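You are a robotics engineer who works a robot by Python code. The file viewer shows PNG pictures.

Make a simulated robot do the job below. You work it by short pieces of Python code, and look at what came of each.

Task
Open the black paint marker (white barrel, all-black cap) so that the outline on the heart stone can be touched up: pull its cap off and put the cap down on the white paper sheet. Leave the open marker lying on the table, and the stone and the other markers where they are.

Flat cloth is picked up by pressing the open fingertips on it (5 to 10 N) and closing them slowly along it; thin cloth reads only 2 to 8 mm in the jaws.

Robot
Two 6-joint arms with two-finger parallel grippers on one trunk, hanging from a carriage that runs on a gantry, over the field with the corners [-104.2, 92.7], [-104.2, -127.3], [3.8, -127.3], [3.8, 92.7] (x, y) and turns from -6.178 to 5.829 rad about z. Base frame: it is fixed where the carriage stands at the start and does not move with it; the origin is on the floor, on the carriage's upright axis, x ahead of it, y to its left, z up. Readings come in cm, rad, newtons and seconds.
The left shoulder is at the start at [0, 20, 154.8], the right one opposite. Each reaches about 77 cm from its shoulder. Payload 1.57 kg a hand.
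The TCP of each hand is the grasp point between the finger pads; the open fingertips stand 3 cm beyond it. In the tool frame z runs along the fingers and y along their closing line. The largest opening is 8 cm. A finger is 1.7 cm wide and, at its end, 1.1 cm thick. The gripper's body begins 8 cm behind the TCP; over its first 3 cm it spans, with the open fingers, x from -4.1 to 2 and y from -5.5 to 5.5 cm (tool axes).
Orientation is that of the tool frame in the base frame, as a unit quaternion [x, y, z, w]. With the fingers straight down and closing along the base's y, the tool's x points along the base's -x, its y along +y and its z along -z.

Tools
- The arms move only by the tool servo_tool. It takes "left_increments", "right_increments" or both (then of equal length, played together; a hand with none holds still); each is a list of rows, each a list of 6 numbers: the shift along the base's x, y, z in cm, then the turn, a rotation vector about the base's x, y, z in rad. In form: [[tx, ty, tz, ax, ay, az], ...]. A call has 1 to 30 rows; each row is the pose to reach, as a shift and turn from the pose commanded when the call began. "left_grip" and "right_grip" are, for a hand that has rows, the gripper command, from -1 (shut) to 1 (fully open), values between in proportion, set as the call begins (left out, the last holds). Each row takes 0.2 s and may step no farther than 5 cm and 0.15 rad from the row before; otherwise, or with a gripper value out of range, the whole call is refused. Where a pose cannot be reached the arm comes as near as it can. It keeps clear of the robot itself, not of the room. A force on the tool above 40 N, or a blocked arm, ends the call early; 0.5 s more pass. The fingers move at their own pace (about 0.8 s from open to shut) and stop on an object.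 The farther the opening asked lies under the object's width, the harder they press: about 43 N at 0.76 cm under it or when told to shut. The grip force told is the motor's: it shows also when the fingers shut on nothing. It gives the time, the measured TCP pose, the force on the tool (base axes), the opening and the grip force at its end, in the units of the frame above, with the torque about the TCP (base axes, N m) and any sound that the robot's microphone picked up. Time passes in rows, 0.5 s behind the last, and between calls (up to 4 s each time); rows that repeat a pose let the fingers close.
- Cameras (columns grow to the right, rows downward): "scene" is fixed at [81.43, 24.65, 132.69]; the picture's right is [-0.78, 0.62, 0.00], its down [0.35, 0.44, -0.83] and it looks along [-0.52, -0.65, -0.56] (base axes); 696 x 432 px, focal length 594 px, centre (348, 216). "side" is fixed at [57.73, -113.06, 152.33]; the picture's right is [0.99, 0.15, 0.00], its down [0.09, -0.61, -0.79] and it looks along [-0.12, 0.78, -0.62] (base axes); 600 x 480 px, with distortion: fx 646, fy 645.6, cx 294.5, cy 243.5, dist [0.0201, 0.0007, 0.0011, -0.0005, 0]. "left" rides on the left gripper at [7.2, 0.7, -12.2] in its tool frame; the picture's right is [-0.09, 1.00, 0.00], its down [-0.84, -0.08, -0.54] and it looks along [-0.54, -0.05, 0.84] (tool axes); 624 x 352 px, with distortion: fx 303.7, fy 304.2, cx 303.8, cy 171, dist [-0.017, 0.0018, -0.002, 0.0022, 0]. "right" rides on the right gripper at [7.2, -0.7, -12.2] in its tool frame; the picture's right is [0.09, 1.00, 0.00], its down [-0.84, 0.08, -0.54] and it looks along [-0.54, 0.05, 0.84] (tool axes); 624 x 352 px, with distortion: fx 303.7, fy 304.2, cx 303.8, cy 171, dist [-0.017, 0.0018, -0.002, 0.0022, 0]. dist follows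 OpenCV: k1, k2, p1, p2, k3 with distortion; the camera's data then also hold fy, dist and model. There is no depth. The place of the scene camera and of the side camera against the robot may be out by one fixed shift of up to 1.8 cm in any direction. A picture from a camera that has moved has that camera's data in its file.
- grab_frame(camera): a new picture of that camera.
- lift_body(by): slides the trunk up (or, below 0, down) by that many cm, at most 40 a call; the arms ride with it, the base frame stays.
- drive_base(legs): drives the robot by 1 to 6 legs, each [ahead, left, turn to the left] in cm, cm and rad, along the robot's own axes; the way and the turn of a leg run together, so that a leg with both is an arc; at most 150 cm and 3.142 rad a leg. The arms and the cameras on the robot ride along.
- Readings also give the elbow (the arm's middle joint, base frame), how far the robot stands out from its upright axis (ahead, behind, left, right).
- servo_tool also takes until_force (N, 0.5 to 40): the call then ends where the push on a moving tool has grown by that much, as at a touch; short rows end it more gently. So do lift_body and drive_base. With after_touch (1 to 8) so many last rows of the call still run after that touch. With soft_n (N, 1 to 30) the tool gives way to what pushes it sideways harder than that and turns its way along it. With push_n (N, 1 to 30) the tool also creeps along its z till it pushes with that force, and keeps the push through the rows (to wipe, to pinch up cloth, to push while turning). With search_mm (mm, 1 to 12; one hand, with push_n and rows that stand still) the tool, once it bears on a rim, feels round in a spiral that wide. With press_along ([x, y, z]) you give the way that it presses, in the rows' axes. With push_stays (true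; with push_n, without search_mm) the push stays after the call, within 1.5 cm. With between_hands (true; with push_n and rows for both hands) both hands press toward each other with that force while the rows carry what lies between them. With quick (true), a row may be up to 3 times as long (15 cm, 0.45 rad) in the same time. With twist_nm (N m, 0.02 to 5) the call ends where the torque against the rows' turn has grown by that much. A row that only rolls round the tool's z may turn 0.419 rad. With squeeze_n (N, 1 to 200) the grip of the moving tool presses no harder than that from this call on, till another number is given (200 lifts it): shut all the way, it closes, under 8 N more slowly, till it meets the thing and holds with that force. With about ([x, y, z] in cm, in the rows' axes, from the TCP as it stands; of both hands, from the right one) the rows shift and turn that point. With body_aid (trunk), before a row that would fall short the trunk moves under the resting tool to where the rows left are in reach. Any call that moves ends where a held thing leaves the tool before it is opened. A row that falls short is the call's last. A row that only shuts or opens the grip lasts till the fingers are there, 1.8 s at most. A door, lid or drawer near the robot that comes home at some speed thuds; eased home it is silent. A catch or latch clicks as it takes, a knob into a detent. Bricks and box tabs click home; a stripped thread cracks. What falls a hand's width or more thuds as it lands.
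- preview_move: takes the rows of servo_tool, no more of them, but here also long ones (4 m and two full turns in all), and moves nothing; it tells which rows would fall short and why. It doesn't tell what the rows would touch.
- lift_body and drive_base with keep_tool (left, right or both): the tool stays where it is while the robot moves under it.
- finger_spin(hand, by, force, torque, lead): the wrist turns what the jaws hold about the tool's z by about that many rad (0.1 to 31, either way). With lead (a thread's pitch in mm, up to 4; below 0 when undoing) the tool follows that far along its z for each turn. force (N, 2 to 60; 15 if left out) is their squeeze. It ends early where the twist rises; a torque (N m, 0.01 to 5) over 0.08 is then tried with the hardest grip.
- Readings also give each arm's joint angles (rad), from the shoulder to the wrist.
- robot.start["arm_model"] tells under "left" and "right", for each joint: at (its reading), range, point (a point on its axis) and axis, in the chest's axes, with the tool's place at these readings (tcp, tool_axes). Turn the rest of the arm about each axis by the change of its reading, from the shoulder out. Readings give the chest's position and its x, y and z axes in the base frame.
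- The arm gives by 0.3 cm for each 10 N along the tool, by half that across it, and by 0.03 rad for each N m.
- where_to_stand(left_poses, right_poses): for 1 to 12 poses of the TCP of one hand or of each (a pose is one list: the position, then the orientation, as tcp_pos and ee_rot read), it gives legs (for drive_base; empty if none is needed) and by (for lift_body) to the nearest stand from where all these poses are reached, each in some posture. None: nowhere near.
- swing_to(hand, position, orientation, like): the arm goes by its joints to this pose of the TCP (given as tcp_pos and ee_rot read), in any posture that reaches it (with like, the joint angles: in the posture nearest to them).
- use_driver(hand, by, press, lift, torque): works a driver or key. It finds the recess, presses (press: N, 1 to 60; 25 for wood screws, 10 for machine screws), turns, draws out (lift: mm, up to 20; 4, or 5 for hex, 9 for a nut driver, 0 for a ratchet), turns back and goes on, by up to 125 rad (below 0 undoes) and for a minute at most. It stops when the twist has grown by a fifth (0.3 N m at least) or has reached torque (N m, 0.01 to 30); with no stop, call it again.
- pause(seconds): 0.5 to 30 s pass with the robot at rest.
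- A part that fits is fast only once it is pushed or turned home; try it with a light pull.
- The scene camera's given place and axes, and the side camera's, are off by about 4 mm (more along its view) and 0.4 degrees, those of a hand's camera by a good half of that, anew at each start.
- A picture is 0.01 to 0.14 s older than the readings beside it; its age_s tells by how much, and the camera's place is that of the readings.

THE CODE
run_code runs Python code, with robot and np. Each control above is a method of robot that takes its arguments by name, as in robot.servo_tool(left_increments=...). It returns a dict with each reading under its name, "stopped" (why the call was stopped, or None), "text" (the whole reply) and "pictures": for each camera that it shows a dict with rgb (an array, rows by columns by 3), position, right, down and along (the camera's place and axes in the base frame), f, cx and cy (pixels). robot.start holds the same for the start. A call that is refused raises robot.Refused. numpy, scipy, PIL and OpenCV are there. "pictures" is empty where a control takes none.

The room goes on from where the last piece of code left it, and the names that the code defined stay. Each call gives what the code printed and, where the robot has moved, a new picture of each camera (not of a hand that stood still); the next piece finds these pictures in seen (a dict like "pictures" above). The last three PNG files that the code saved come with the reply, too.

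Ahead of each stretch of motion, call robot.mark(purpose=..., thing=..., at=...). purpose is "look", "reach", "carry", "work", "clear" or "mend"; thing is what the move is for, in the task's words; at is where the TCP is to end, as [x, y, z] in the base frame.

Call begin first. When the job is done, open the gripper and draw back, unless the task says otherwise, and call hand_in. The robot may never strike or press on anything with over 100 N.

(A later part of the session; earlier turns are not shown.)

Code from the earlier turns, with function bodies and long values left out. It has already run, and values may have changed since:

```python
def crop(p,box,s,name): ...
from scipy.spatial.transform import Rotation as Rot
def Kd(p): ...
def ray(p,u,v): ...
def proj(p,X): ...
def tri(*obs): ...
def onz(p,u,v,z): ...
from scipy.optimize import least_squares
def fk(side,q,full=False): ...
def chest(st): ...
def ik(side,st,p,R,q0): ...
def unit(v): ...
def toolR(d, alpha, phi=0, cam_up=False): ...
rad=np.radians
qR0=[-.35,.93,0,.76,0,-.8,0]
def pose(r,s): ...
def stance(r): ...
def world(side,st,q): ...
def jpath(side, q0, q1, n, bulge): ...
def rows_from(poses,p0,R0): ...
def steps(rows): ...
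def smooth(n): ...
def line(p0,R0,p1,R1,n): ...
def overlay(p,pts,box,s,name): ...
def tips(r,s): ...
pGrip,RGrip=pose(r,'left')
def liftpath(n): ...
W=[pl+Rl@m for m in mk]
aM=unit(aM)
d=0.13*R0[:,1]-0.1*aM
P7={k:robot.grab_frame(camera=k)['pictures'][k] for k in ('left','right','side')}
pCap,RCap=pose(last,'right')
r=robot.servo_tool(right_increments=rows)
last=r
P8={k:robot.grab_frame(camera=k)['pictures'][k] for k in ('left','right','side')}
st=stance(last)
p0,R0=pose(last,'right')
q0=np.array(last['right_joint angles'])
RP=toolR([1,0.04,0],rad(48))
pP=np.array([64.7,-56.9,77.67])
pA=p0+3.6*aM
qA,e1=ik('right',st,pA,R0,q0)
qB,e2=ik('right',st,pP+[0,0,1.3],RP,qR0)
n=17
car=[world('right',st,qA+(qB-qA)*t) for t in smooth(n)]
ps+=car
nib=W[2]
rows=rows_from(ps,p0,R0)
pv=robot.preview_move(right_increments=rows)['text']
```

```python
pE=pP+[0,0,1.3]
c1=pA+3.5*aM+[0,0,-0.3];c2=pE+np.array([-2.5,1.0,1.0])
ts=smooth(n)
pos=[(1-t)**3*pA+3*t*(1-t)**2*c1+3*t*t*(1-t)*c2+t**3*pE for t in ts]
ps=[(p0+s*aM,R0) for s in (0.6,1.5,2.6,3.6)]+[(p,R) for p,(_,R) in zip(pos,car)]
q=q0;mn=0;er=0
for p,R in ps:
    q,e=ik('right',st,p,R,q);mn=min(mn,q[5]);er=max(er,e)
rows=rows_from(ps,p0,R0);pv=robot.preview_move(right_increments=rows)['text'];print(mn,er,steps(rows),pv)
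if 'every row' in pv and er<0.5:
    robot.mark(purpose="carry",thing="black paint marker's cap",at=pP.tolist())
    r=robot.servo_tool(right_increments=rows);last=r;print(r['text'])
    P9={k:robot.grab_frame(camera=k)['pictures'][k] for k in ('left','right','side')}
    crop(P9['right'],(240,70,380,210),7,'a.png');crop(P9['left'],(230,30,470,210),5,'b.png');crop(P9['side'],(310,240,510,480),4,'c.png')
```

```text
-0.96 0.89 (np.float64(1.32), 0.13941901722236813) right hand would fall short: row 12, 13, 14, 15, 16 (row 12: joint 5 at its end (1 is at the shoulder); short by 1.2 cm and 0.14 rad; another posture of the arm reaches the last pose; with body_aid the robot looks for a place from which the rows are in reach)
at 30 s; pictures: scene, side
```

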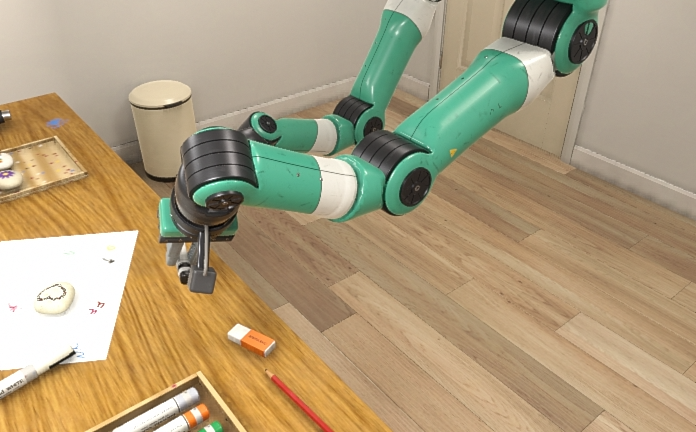

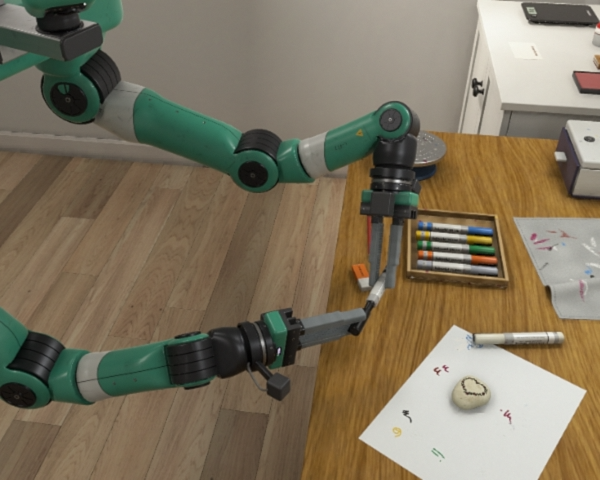

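```python
def posik(side,st,p,q):
    q=np.array(q,float)
    def f(x):
        qq=q.copy();qq[[0,1,3]]=x;return world(side,st,qq)[0]-p
    q[[0,1,3]]=least_squares(f,q[[0,1,3]]).x;return q
Q=[posik('right',st,p,qA+(qB-qA)*t) for p,t in zip(pos,ts)]
print(np.round(Q,2))
ps=[(p0+s*aM,R0) for s in (0.6,1.5,2.6,3.6)]+[world('right',st,q) for q in Q];ps[-1]=(pE,RP)
rows=rows_from(ps,p0,R0);pv=robot.preview_move(right_increments=rows)['text'];print(steps(rows),pv)
if 'every row' in pv and steps(rows)[1]<.15:
    robot.mark(purpose="carry",thing="black paint marker's cap",at=pP.tolist())
    r=robot.servo_tool(right_increments=rows);last=r;print(r['text'])
    P9={k:robot.grab_frame(camera=k)['pictures'][k] for k in ('left','right','side')}
    crop(P9['right'],(240,70,380,210),7,'a.png');crop(P9['left'],(230,30,470,210),5,'b.png');crop(P9['side'],(310,240,510,480),4,'c.png')
```

```text
[[-0.29  0.4   0.    1.54  0.94 -0.73 -2.28]
 [-0.29  0.4   0.    1.56  0.9  -0.74 -2.18]
 [-0.29  0.4   0.    1.57  0.85 -0.75 -2.06]
 [-0.28  0.41  0.    1.57  0.8  -0.76 -1.92]
 [-0.28  0.42  0.    1.57  0.73 -0.77 -1.78]
 [-0.28  0.44  0.    1.55  0.67 -0.78 -1.62]
 [-0.29  0.47  0.    1.52  0.6  -0.79 -1.45]
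 [-0.29  0.51  0.    1.47  0.53 -0.8  -1.28]
 [-0.3   0.55  0.    1.42  0.46 -0.81 -1.11]
 [-0.3   0.6   0.    1.35  0.39 -0.82 -0.94]
 [-0.31  0.65  0.    1.28  0.32 -0.84 -0.77]
 [-0.32  0.71  0.    1.2   0.26 -0.85 -0.61]
 [-0.33  0.77  0.    1.11  0.2  -0.86 -0.46]
 [-0.34  0.82  0.    1.02  0.14 -0.87 -0.33]
 [-0.35  0.88  0.    0.93  0.09 -0.87 -0.2 ]
 [-0.36  0.94  0.    0.83  0.05 -0.88 -0.1 ]
 [-0.36  1.01  0.    0.71  0.02 -0.89 -0.02]]
(np.float64(1.32), 0.13841038030900318) every row is in reach
time: 34.6
left_tcp_pos: [60.47, -34.51, 85.81]
left_ee_rot: [0.784, 0.533, -0.179, 0.263]
left_wrist_force: [0.1, 0.0, 0.5]
left_torque: [0.0, 0.0, -0.04]
left_width: 1.49
left_finger_force: 43.4
left_joint angles: [0.349, 1.068, 0.0, 1.009, -2.429, 1.974, 1.511]
left_elbow: [38.47, -21.17, 95.26]
right_tcp_pos: [64.66, -56.82, 78.97]
right_ee_rot: [-0.018, 0.914, 0.008, 0.406]
right_wrist_force: [0.3, -0.6, -0.1]
right_torque: [-0.03, 0.01, 0.02]
right_width: 1.52
right_finger_force: 43.1
right_joint angles: [-0.368, 1.016, 0.0, 0.705, 0.012, -0.887, -0.016]
right_elbow: [24.2, -58.15, 93.76]
right joints allow a turn about the tool's z of: [2.967, -2.967]
trunk travel left (down, up): [-14.9, 48.7]
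robot x, y, heading: [3.3, -40.11, -0.338]
stands out: [66.5, 9.4, 42.2, 28.1]
chest position: [3.48, -39.91, 106.93]
chest axes: [[0.9423, -0.3349, -0.0001], [0.3349, 0.9423, 0.0], [0.0001, 0.0, 1.0]]
at 35 s; pictures: scene, right, side, a.png, b.png, c.png
```

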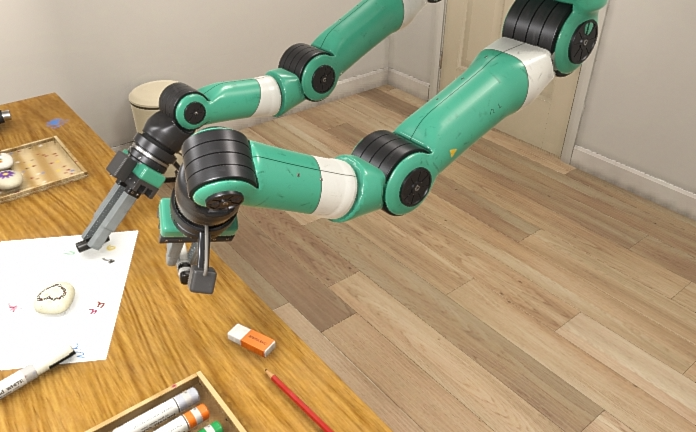

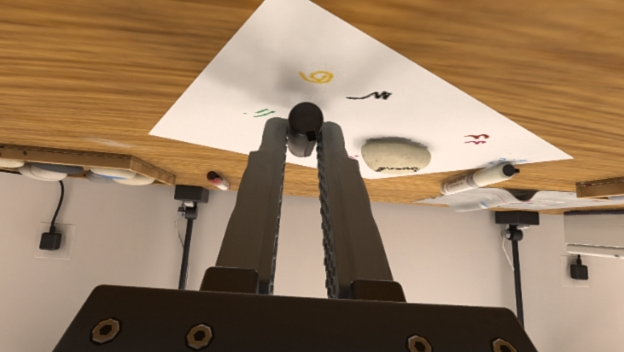

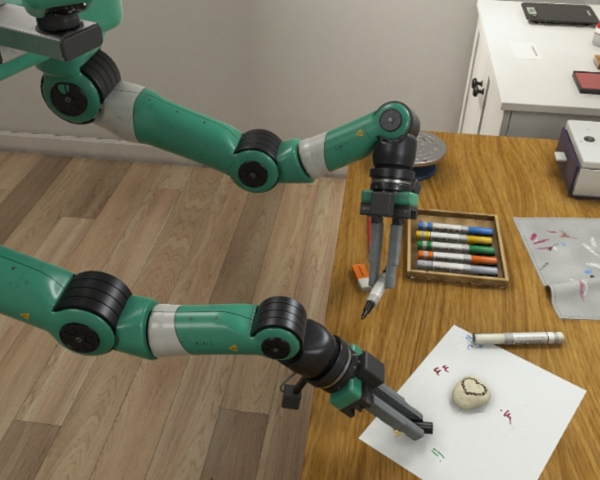

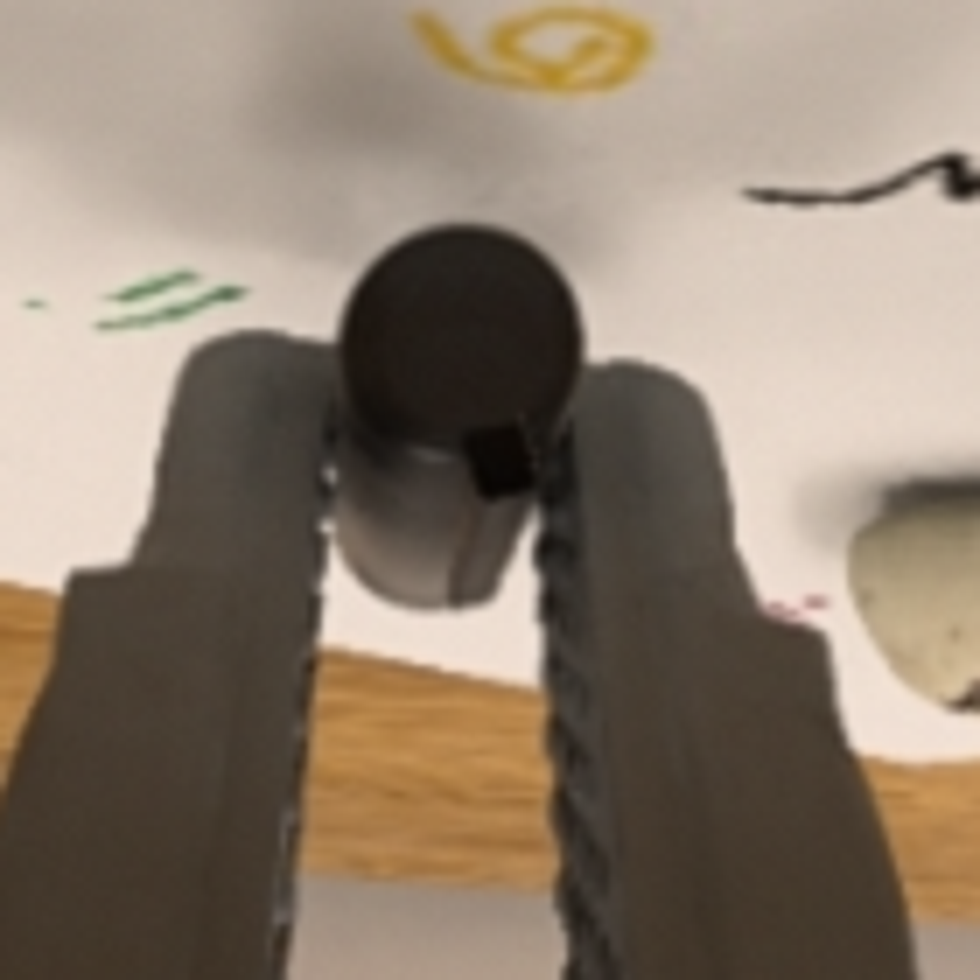

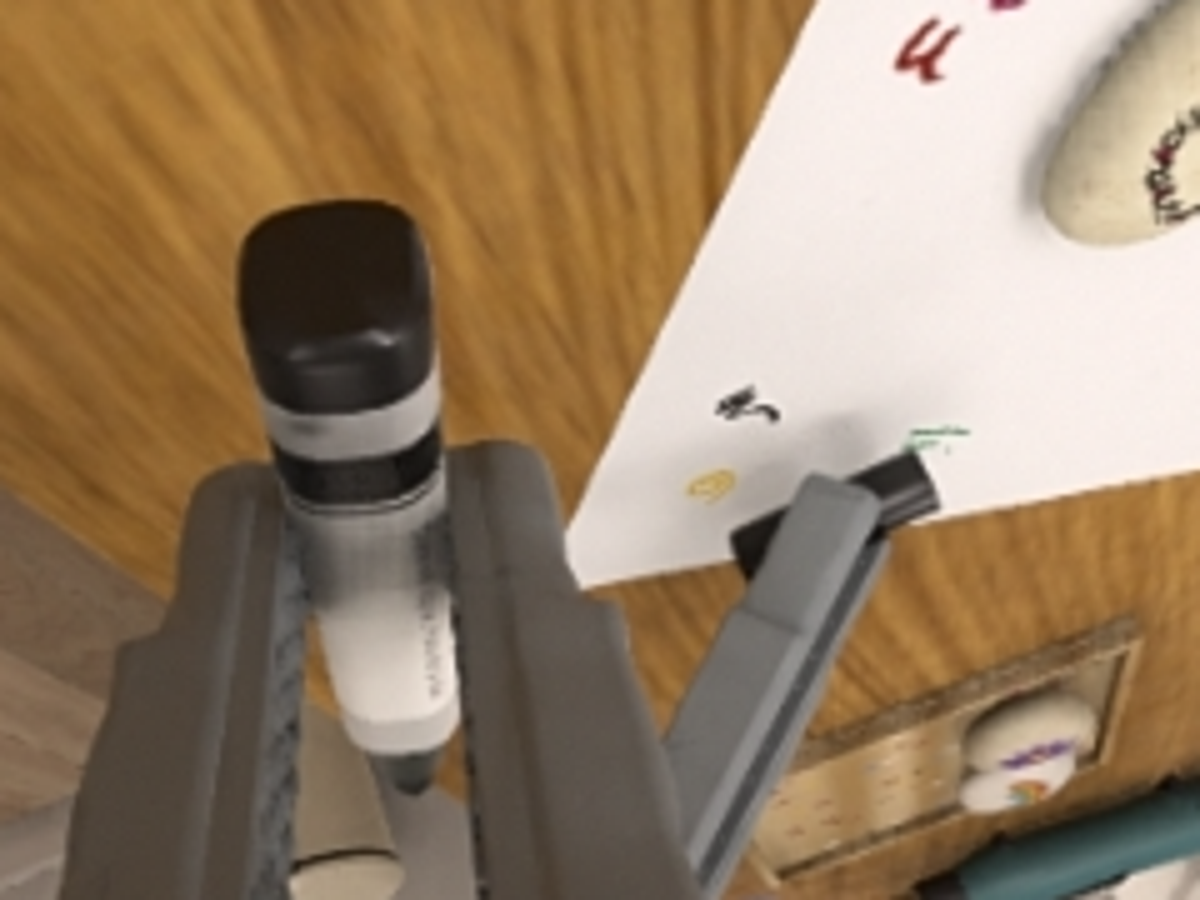

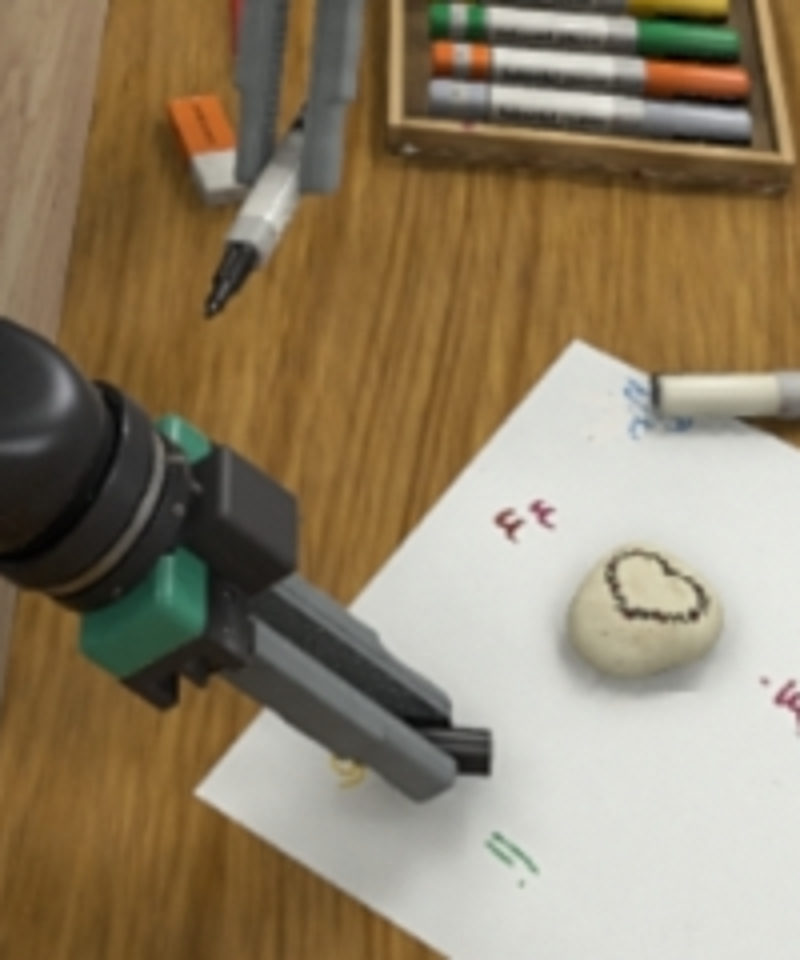

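```python
robot.mark(purpose="carry",thing="black paint marker's cap",at=pP.tolist())
rows=[[0,0,-s,0,0,0] for s in (0.35,0.7,0.95,1.12,1.26,1.38,1.5,1.62)]
r=robot.servo_tool(right_increments=rows,until_force=2.5);last=r;print(r['text'])
P10={k:robot.grab_frame(camera=k)['pictures'][k] for k in ('left','right')}
crop(P10['right'],(240,70,380,210),7,'a.png');crop(P10['left'],(340,80,450,170),9,'b.png')
```

```text
time: 36.8
left_tcp_pos: [60.5, -34.51, 85.81]
left_ee_rot: [0.784, 0.533, -0.179, 0.263]
left_wrist_force: [0.0, -0.3, -0.2]
left_torque: [0.01, 0.02, -0.03]
left_width: 1.49
left_finger_force: 42.7
left_joint angles: [0.349, 1.068, 0.0, 1.009, -2.429, 1.976, 1.511]
left_elbow: [38.47, -21.17, 95.26]
right_tcp_pos: [64.77, -56.94, 77.81]
right_ee_rot: [-0.017, 0.914, 0.006, 0.405]
right_wrist_force: [0.4, -0.2, 1.0]
right_torque: [0.02, 0.0, -0.02]
right_width: 1.52
right_finger_force: 43.3
right_joint angles: [-0.367, 1.018, 0.0, 0.653, 0.012, -0.834, -0.019]
right_elbow: [24.35, -58.14, 93.95]
right joints allow a turn about the tool's z of: [2.967, -2.967]
trunk travel left (down, up): [-14.9, 48.7]
robot x, y, heading: [3.3, -40.11, -0.338]
stands out: [66.6, 9.4, 42.2, 28.1]
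chest position: [3.51, -39.91, 106.93]
chest axes: [[0.9423, -0.3348, 0.0001], [0.3348, 0.9423, 0.0], [-0.0001, 0.0001, 1.0]]
stopped in row 8 (right hand): the force on the tool changed by as much as was asked; the commanded pose now lies on the row's line, as far along as the tool got
at 37 s; pictures: scene, right, side, a.png, b.png
```

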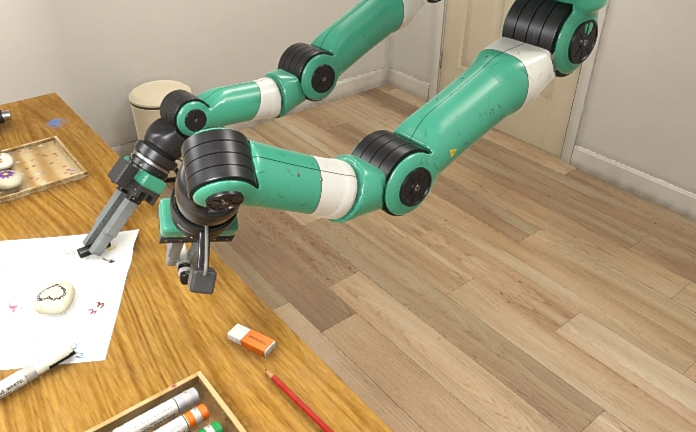

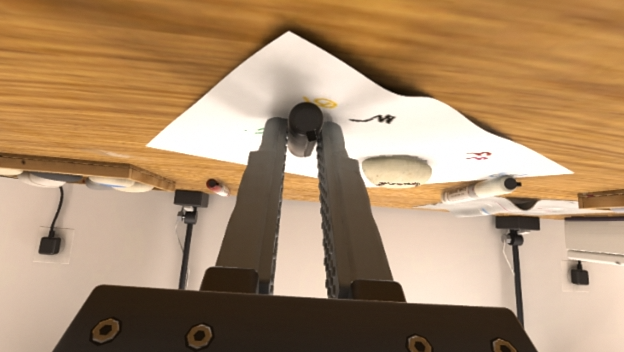

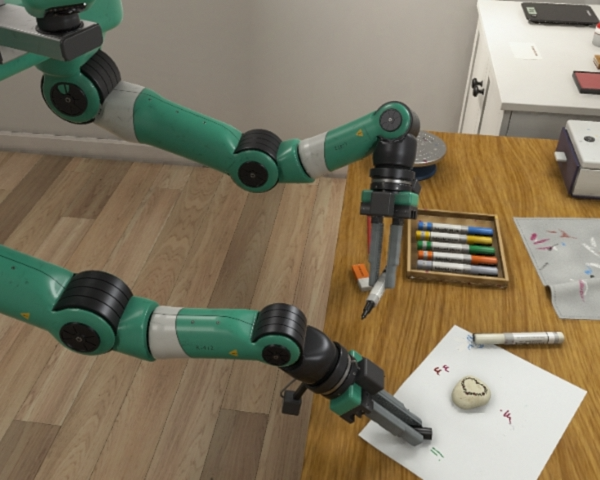

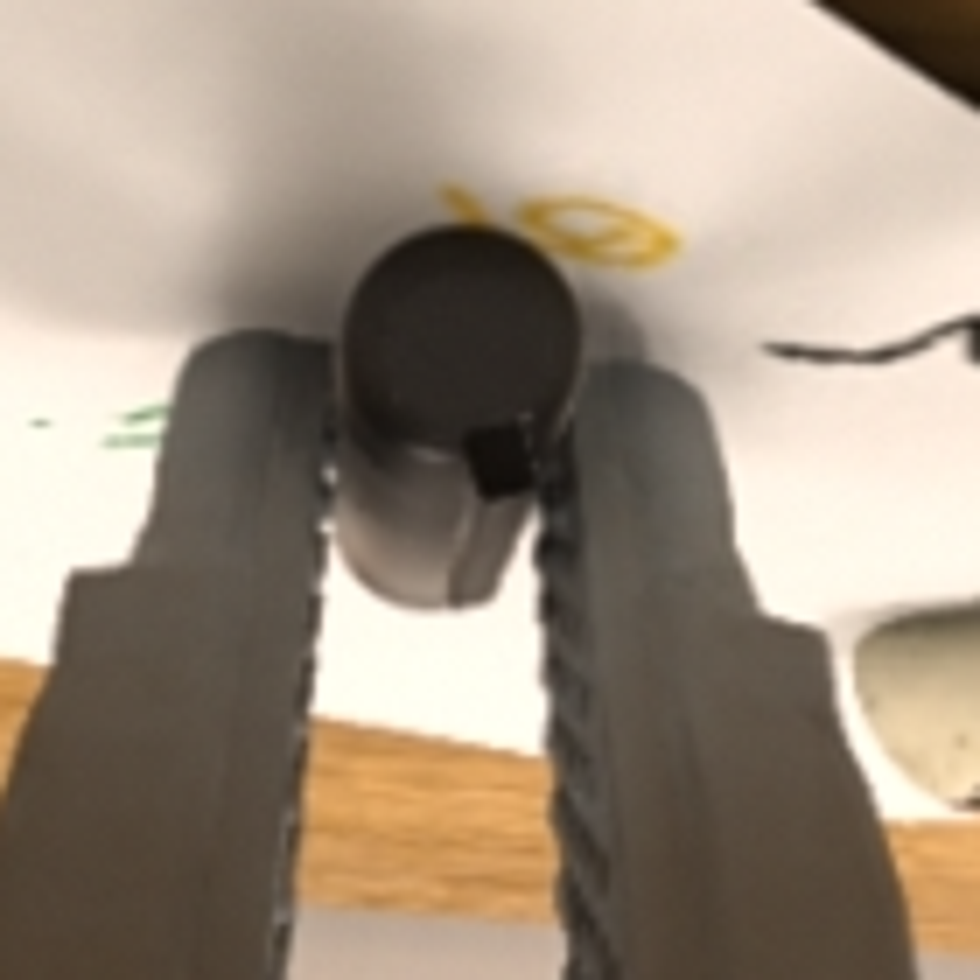

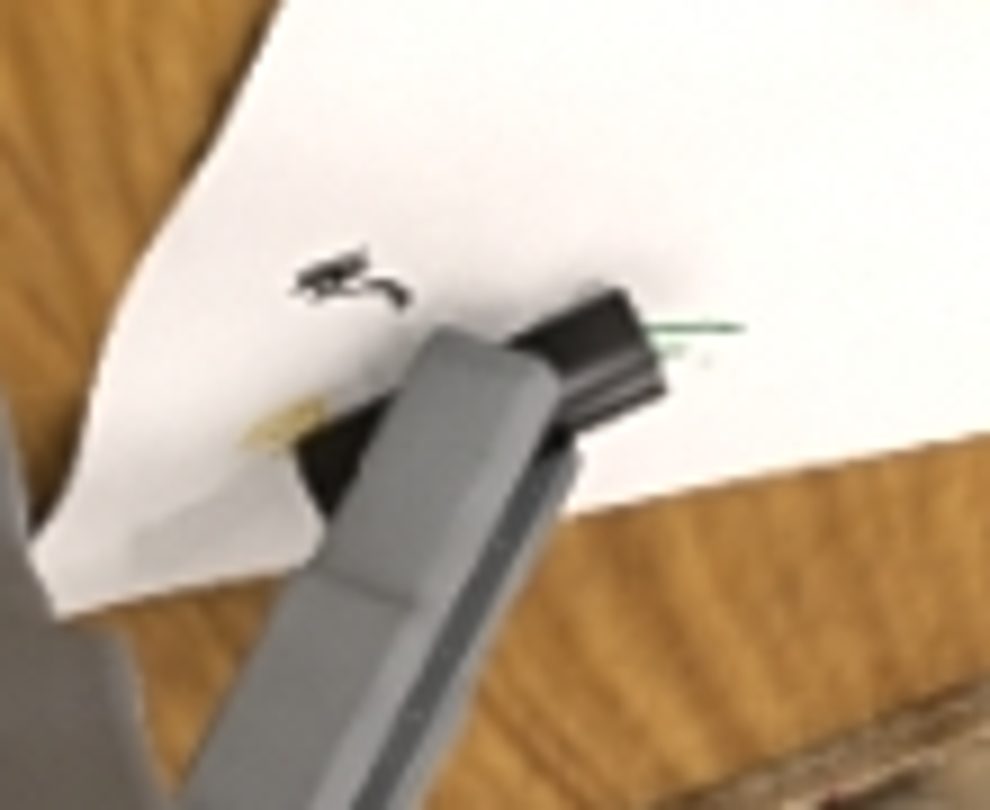

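```python
p0,R0=pose(last,'right')
robot.mark(purpose="clear",thing="black paint marker's cap",at=(p0+[0,0,.1]).round(1).tolist())
r=robot.servo_tool(right_increments=[[0,0,0.1,0,0,0]]*2,right_grip=-0.2);last=r;print(r['text'])
P11={k:robot.grab_frame(camera=k)['pictures'][k] for k in ('left','right')}
crop(P11['right'],(240,70,380,210),7,'a.png');crop(P11['left'],(340,80,450,170),9,'b.png')
```

```text
time: 37.5
left_tcp_pos: [60.49, -34.5, 85.82]
left_ee_rot: [0.785, 0.533, -0.178, 0.262]
left_wrist_force: [0.5, -1.4, -0.4]
left_torque: [-0.05, 0.01, 0.01]
left_width: 1.49
left_finger_force: 43.2
left_joint angles: [0.349, 1.068, 0.0, 1.009, -2.429, 1.974, 1.511]
left_elbow: [38.47, -21.17, 95.26]
right_tcp_pos: [64.89, -56.79, 77.87]
right_ee_rot: [-0.017, 0.914, 0.006, 0.405]
right_wrist_force: [0.1, 0.3, -0.1]
right_torque: [0.0, -0.02, -0.02]
right_width: 3.21
right_finger_force: 0.0
right_joint angles: [-0.368, 1.023, 0.0, 0.644, 0.01, -0.833, -0.017]
right_elbow: [24.68, -58.24, 94.25]
right joints allow a turn about the tool's z of: [2.967, -2.967]
trunk travel left (down, up): [-14.9, 48.7]
robot x, y, heading: [3.3, -40.11, -0.338]
stands out: [66.9, 9.4, 42.2, 28.1]
chest position: [3.5, -39.91, 106.93]
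chest axes: [[0.9423, -0.3349, 0.0], [0.3349, 0.9423, 0.0], [0.0, 0.0, 1.0]]
at 38 s; pictures: scene, right, side, a.png, b.png
```

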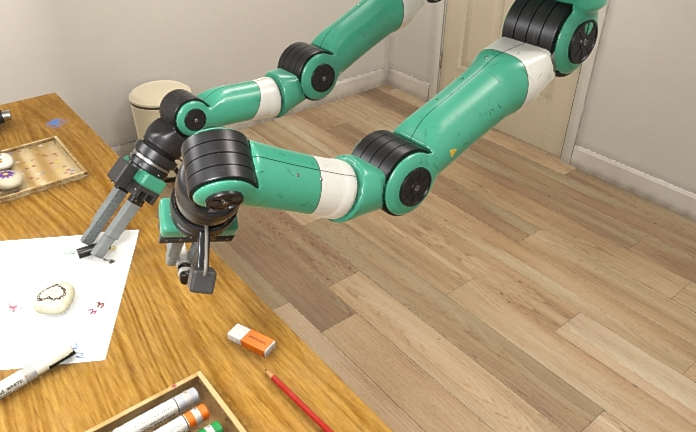

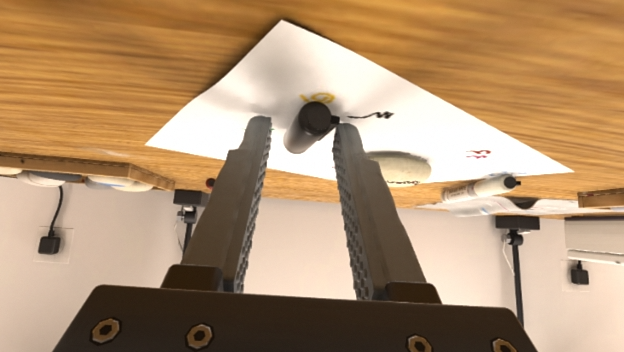

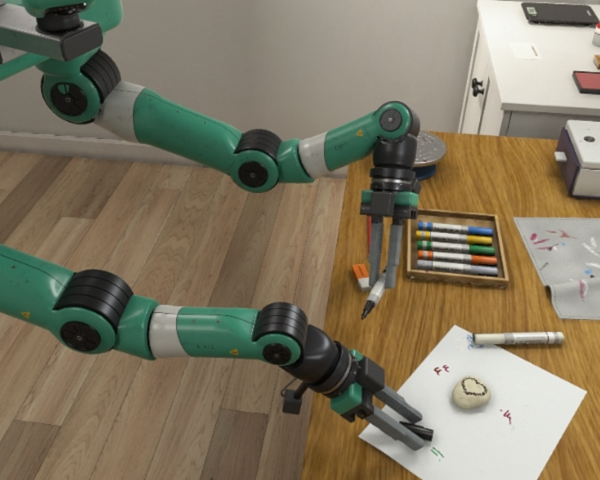

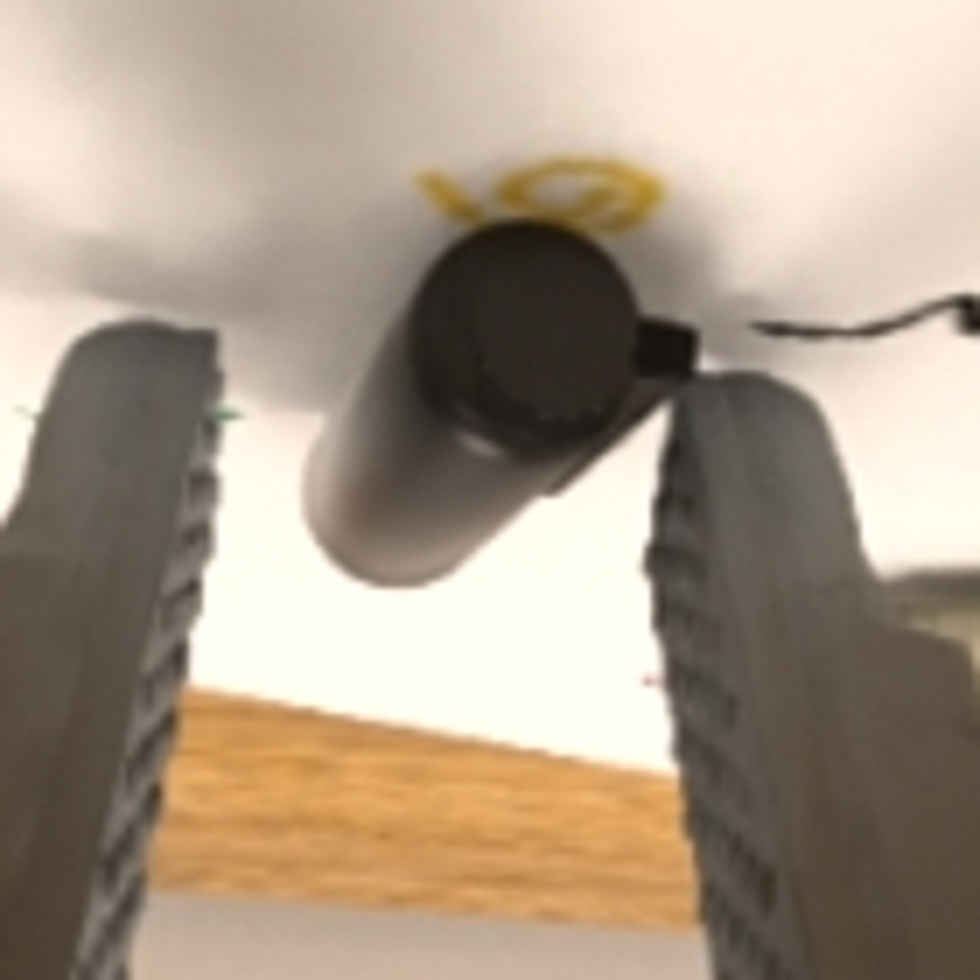

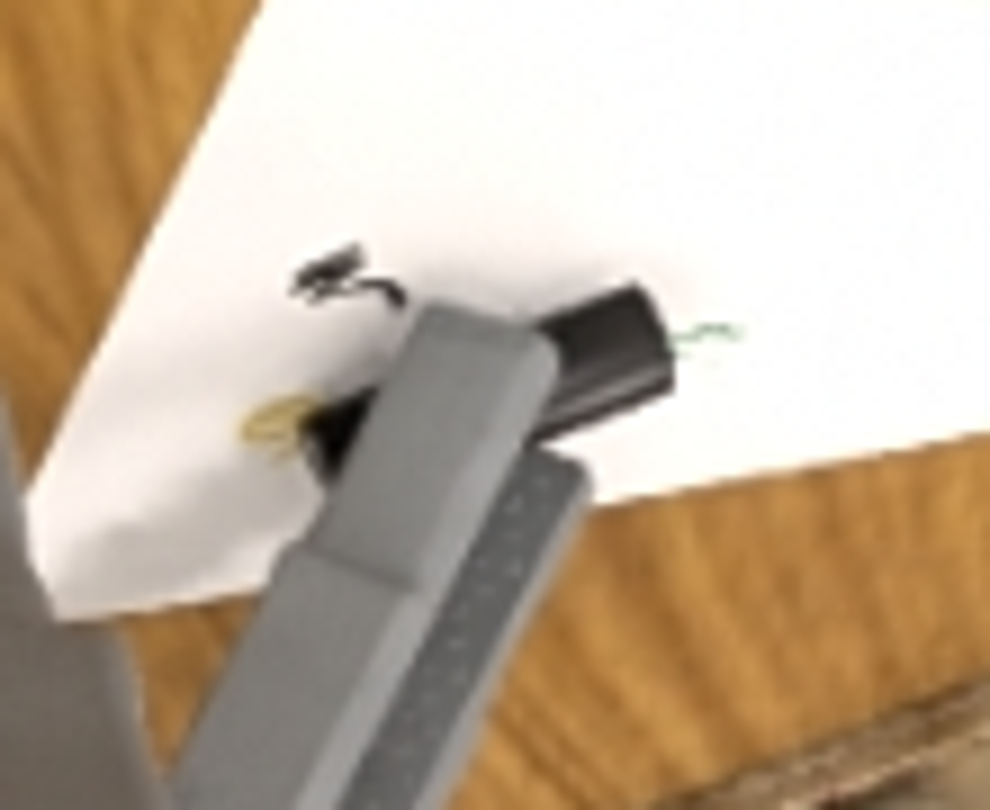

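```python
st=stance(last);p0,R0=pose(last,'right');q0=np.array(last['right_joint angles'])
pE=np.array([58,-58.5,87.5]);n=9
c1=p0+[-0.2,0,4.5]
ts=np.linspace(0,1,n+1)[1:];ts=0.6*ts+0.4*(3*ts**2-2*ts**3)
pos=[(1-t)**2*p0+2*t*(1-t)*c1+t*t*pE for t in ts]
Q=[];q=q0.copy()
for p in pos:
    q=posik('right',st,p,q);Q.append(q)
off=p0-world('right',st,q0)[0]
ps=[(p,world('right',st,q)[1]) for p,q in zip(pos,Q)]
print(np.round(Q[-1],2),off.round(2),np.round([p+R@[8,-.7,-13.7] for p,R in ps],1))
rows=rows_from(ps,p0,R0);pv=robot.preview_move(right_increments=rows)['text'];print(steps(rows),pv)
if 'every row' in pv and steps(rows)[1]<.15:
    robot.mark(purpose="clear",thing="black paint marker's cap",at=pE.tolist())
    r=robot.servo_tool(right_increments=rows,right_grip=1);last=r;print(r['text'])
    P12={k:robot.grab_frame(camera=k)['pictures'][k] for k in ('left','side')}
    crop(P12['left'],(340,10,520,170),6,'b.png');crop(P12['side'],(340,300,600,480),4,'c.png')
```

```text
[-0.34  0.52  0.    1.65  0.01 -0.83 -0.02] [ 0.12 -0.04  0.05] [[ 49.2 -58.1  80.9]
 [ 48.8 -58.1  80.9]
 [ 48.3 -58.2  81. ]
 [ 47.7 -58.3  81.2]
 [ 46.8 -58.5  81.6]
 [ 45.8 -58.7  81.9]
 [ 44.8 -59.   82.3]
 [ 43.7 -59.2  82.6]
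 [ 42.8 -59.4  82.9]]
(np.float64(1.74), 0.06393442368941679) every row is in reach
time: 39.8
left_tcp_pos: [60.49, -34.51, 85.82]
left_ee_rot: [0.785, 0.533, -0.178, 0.262]
left_wrist_force: [0.8, 0.3, 0.4]
left_torque: [0.01, 0.01, 0.04]
left_width: 1.49
left_finger_force: 42.7
left_joint angles: [0.349, 1.068, 0.0, 1.009, -2.429, 1.974, 1.511]
left_elbow: [38.47, -21.17, 95.26]
right_tcp_pos: [57.76, -58.45, 87.5]
right_ee_rot: [-0.008, 0.785, 0.002, 0.619]
right_wrist_force: [-0.3, 0.0, 0.8]
right_torque: [0.01, -0.01, -0.04]
right_width: 8.01
right_finger_force: 0.1
right_joint angles: [-0.342, 0.517, 0.0, 1.655, 0.016, -0.838, -0.019]
right_elbow: [14.72, -58.61, 82.21]
right joints allow a turn about the tool's z of: [2.967, -2.967]
trunk travel left (down, up): [-14.9, 48.7]
robot x, y, heading: [3.3, -40.11, -0.338]
stands out: [62.1, 9.4, 42.2, 28.0]
chest position: [3.5, -39.91, 106.93]
chest axes: [[0.9423, -0.3349, 0.0], [0.3349, 0.9423, 0.0], [0.0, 0.0, 1.0]]
at 40 s; pictures: scene, right, side, b.png, c.png
```

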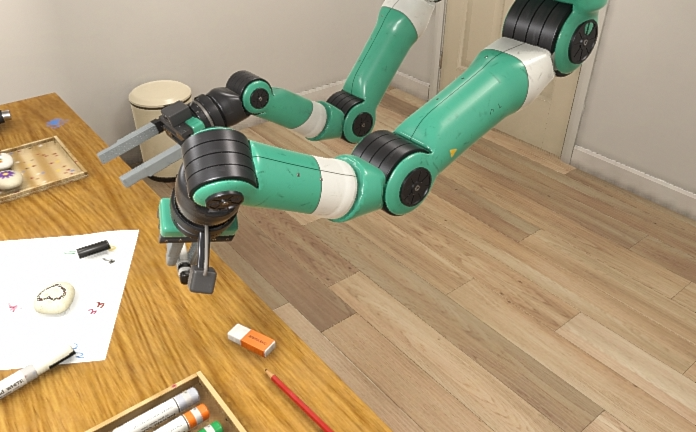

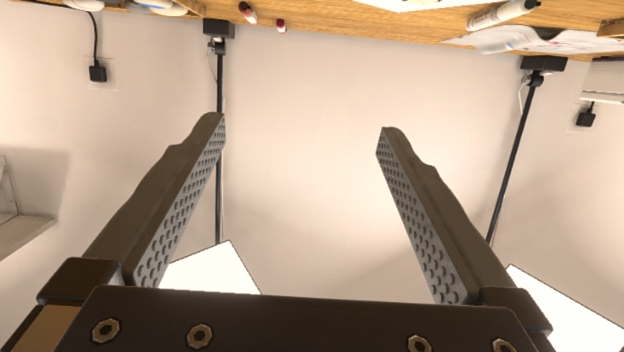

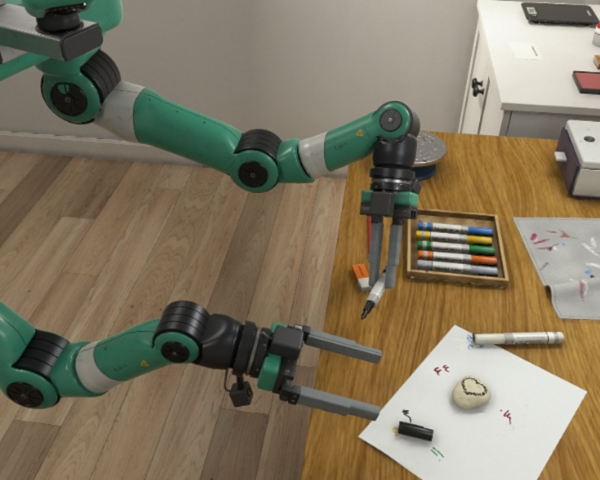

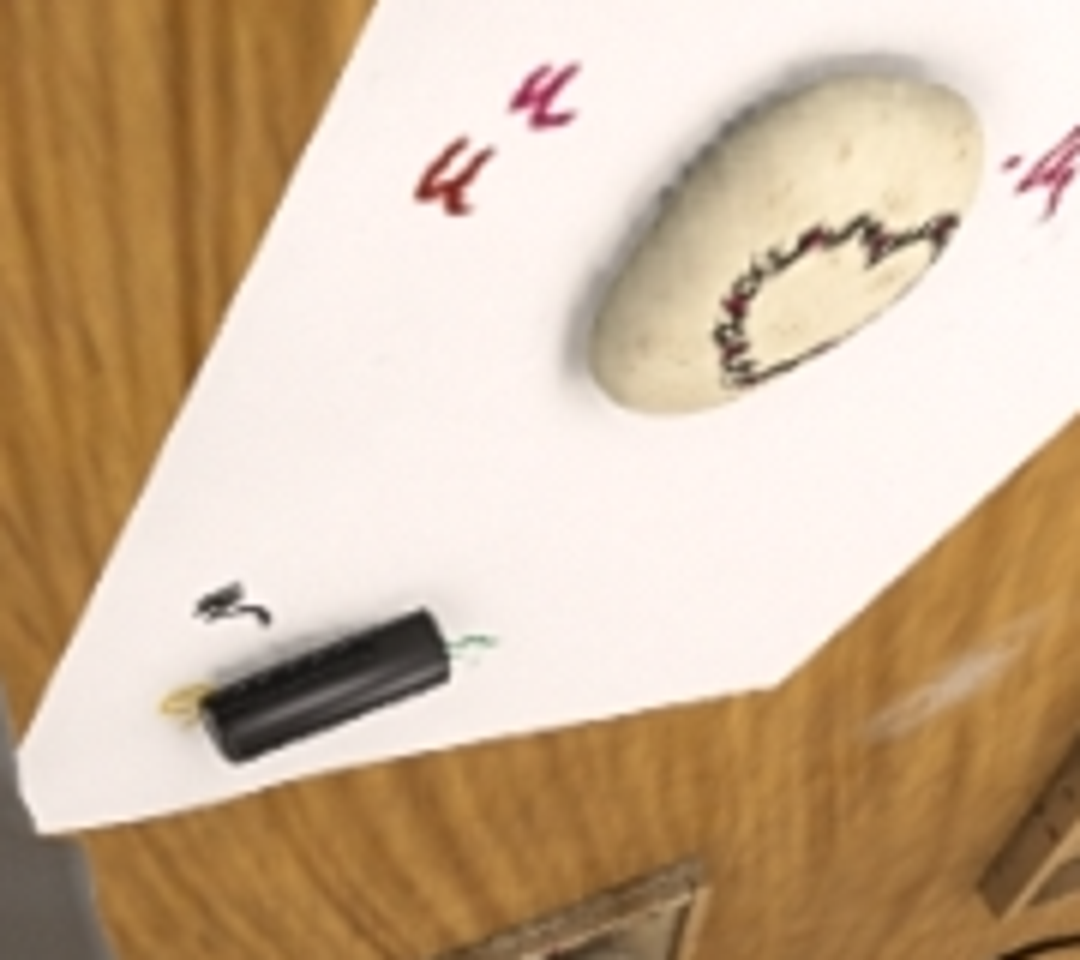

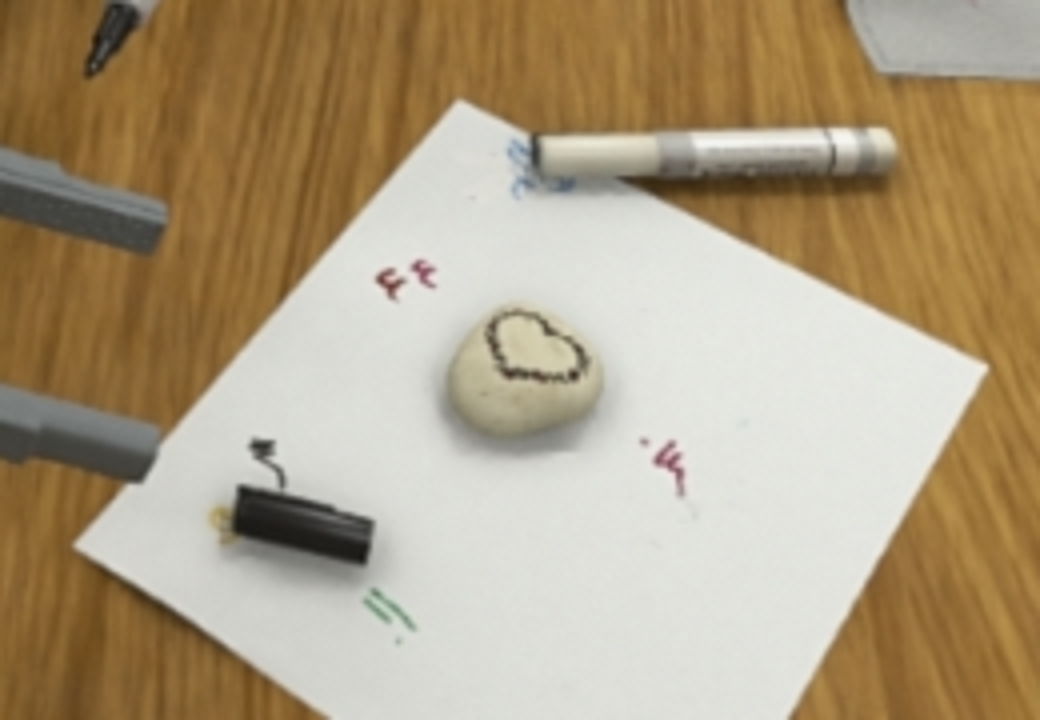

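```python
p0,R0=pose(last,'left')
pD=np.array([61.7,-35.4,78.05]);w=Rot.from_matrix(RGrip@R0.T).as_rotvec()
ps=[];d=pD+[0,0,.5]-p0
for t in np.linspace(0,1,9)[1:]:
    s=np.clip(t/.9,0,1);s=s*s*(3-2*s)
    ps.append((p0+np.array([d[0]*s,d[1]*s,d[2]*t]),Rot.from_rotvec(w*s).as_matrix()@R0))
ps+=[(pD+[0,0,z],RGrip) for z in (0.25,0.08,-0.05,-0.17,-0.3)]
rows=rows_from(ps,p0,R0);pv=robot.preview_move(left_increments=rows)['text'];print(steps(rows),pv)
if 'every row' in pv:
    robot.mark(purpose="carry",thing="open black paint marker",at=pD.tolist())
    r=robot.servo_tool(left_increments=rows,until_force=3);last=r;print(r['text'])
```

```text
(np.float64(0.96), 0.07764644355924875) every row is in reach
time: 44.5
left_tcp_pos: [61.6, -35.35, 77.92]
left_ee_rot: [0.675, 0.673, -0.212, 0.213]
left_wrist_force: [-0.8, 0.8, 0.4]
left_torque: [-0.01, 0.0, 0.02]
left_width: 1.49
left_finger_force: 43.1
left_joint angles: [0.319, 1.042, 0.0, 0.749, -2.522, 1.738, 1.712]
left_elbow: [38.15, -21.85, 94.48]
right_tcp_pos: [57.77, -58.45, 87.48]
right_ee_rot: [-0.008, 0.785, 0.002, 0.619]
right_wrist_force: [0.8, 0.2, -0.1]
right_torque: [0.0, 0.0, 0.0]
right_width: 8.01
right_finger_force: 0.0
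right_joint angles: [-0.342, 0.517, 0.0, 1.653, 0.016, -0.838, -0.019]
right_elbow: [14.72, -58.61, 82.21]
left joints allow a turn about the tool's z of: [4.712, -1.222]
trunk travel left (down, up): [-14.9, 48.7]
robot x, y, heading: [3.3, -40.11, -0.338]
stands out: [62.1, 9.4, 41.5, 28.0]
chest position: [3.5, -39.91, 106.93]
chest axes: [[0.9423, -0.3349, 0.0], [0.3349, 0.9423, 0.0], [0.0, 0.0, 1.0]]
stopped in row 13 (left hand): the force on the tool changed by as much as was asked; the commanded pose now lies on the row's line, as far along as the tool got
at 44 s; pictures: scene, left, side
```

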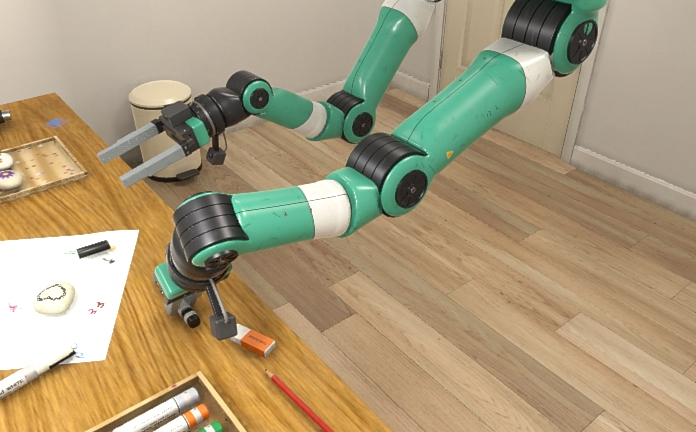

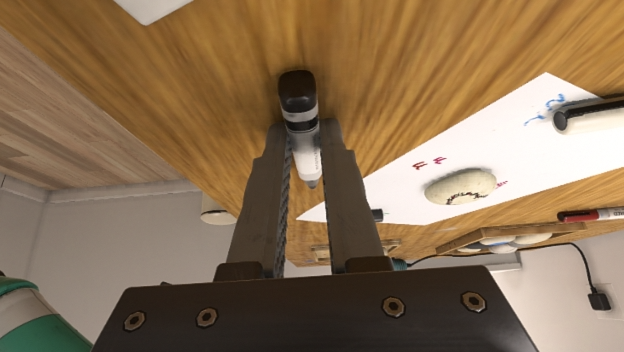

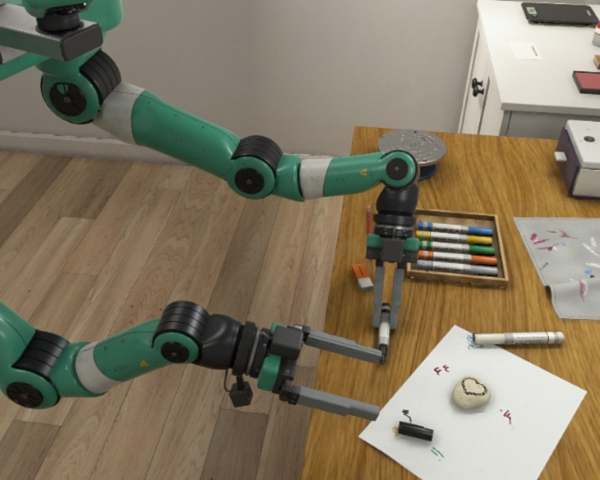

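```python
st=stance(last);p0,R0=pose(last,'left');q0=np.array(last['left_joint angles'])
pE=np.array([57.5,-33,90.]);n=9
robot.mark(purpose="clear",thing="open black paint marker",at=pE.tolist())
r=robot.servo_tool(left_increments=[[0,0,0.1,0,0,0]]*2,left_grip=-0.15);last=r;print(r['left_width'],r['stopped'])
p0,R0=pose(last,'left');q0=np.array(last['left_joint angles'])
c1=p0+[0,0.3,6]
pos=[(1-t)**2*p0+2*t*(1-t)*c1+t*t*pE for t in ts]
Q=[];q=q0.copy()
for p,t in zip(pos,ts):
    q[5]=q0[5]+0.18*t;q=posik('left',st,p,q);Q.append(q.copy())
ps=[(p,world('left',st,q)[1]) for p,q in zip(pos,Q)]
rows=rows_from(ps,p0,R0);pv=robot.preview_move(left_increments=rows)['text'];print(steps(rows),pv,min((p+R@[8,.7,-13.7])[2] for p,R in ps))
if 'every row' in pv and steps(rows)[1]<.15 and r['left_width']>3:
    r=robot.servo_tool(left_increments=rows,left_grip=1);last=r;print(r['text'])
P13={k:robot.grab_frame(camera=k)['pictures'][k] for k in ('scene','side')}
crop(P13['side'],(300,180,600,480),3,'b.png');crop(P13['scene'],(0,180,348,432),3,'a.png')
```

```text
3.43 None
(np.float64(1.74), 0.04108212895768646) every row is in reach 85.63759315675321
time: 47.3
left_tcp_pos: [57.65, -33.03, 90.13]
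left_ee_rot: [0.66, 0.675, -0.317, 0.092]
left_wrist_force: [0.1, -0.8, -0.7]
left_torque: [-0.01, 0.02, 0.01]
left_width: 8.02
left_finger_force: 0.2
left_joint angles: [0.351, 1.552, 0.0, 0.07, -2.524, 1.916, 1.709]
left_elbow: [40.57, -20.91, 110.02]
right_tcp_pos: [57.76, -58.45, 87.47]
right_ee_rot: [-0.008, 0.785, 0.002, 0.619]
right_wrist_force: [0.2, 0.5, 0.3]
right_torque: [0.01, 0.0, 0.0]
right_width: 8.01
right_finger_force: 0.0
right_joint angles: [-0.342, 0.515, 0.0, 1.649, 0.016, -0.831, -0.021]
right_elbow: [14.66, -58.85, 82.46]
left joints allow a turn about the tool's z of: [4.712, -1.222]
trunk travel left (down, up): [-14.9, 48.7]
robot x, y, heading: [3.3, -40.11, -0.338]
stands out: [62.1, 9.4, 43.8, 28.0]
chest position: [3.53, -40.03, 107.11]
chest axes: [[0.9423, -0.3349, 0.0], [0.3349, 0.9423, 0.0], [0.0, 0.0, 1.0]]
at 47 s; pictures: scene, left, side, b.png, a.png
```

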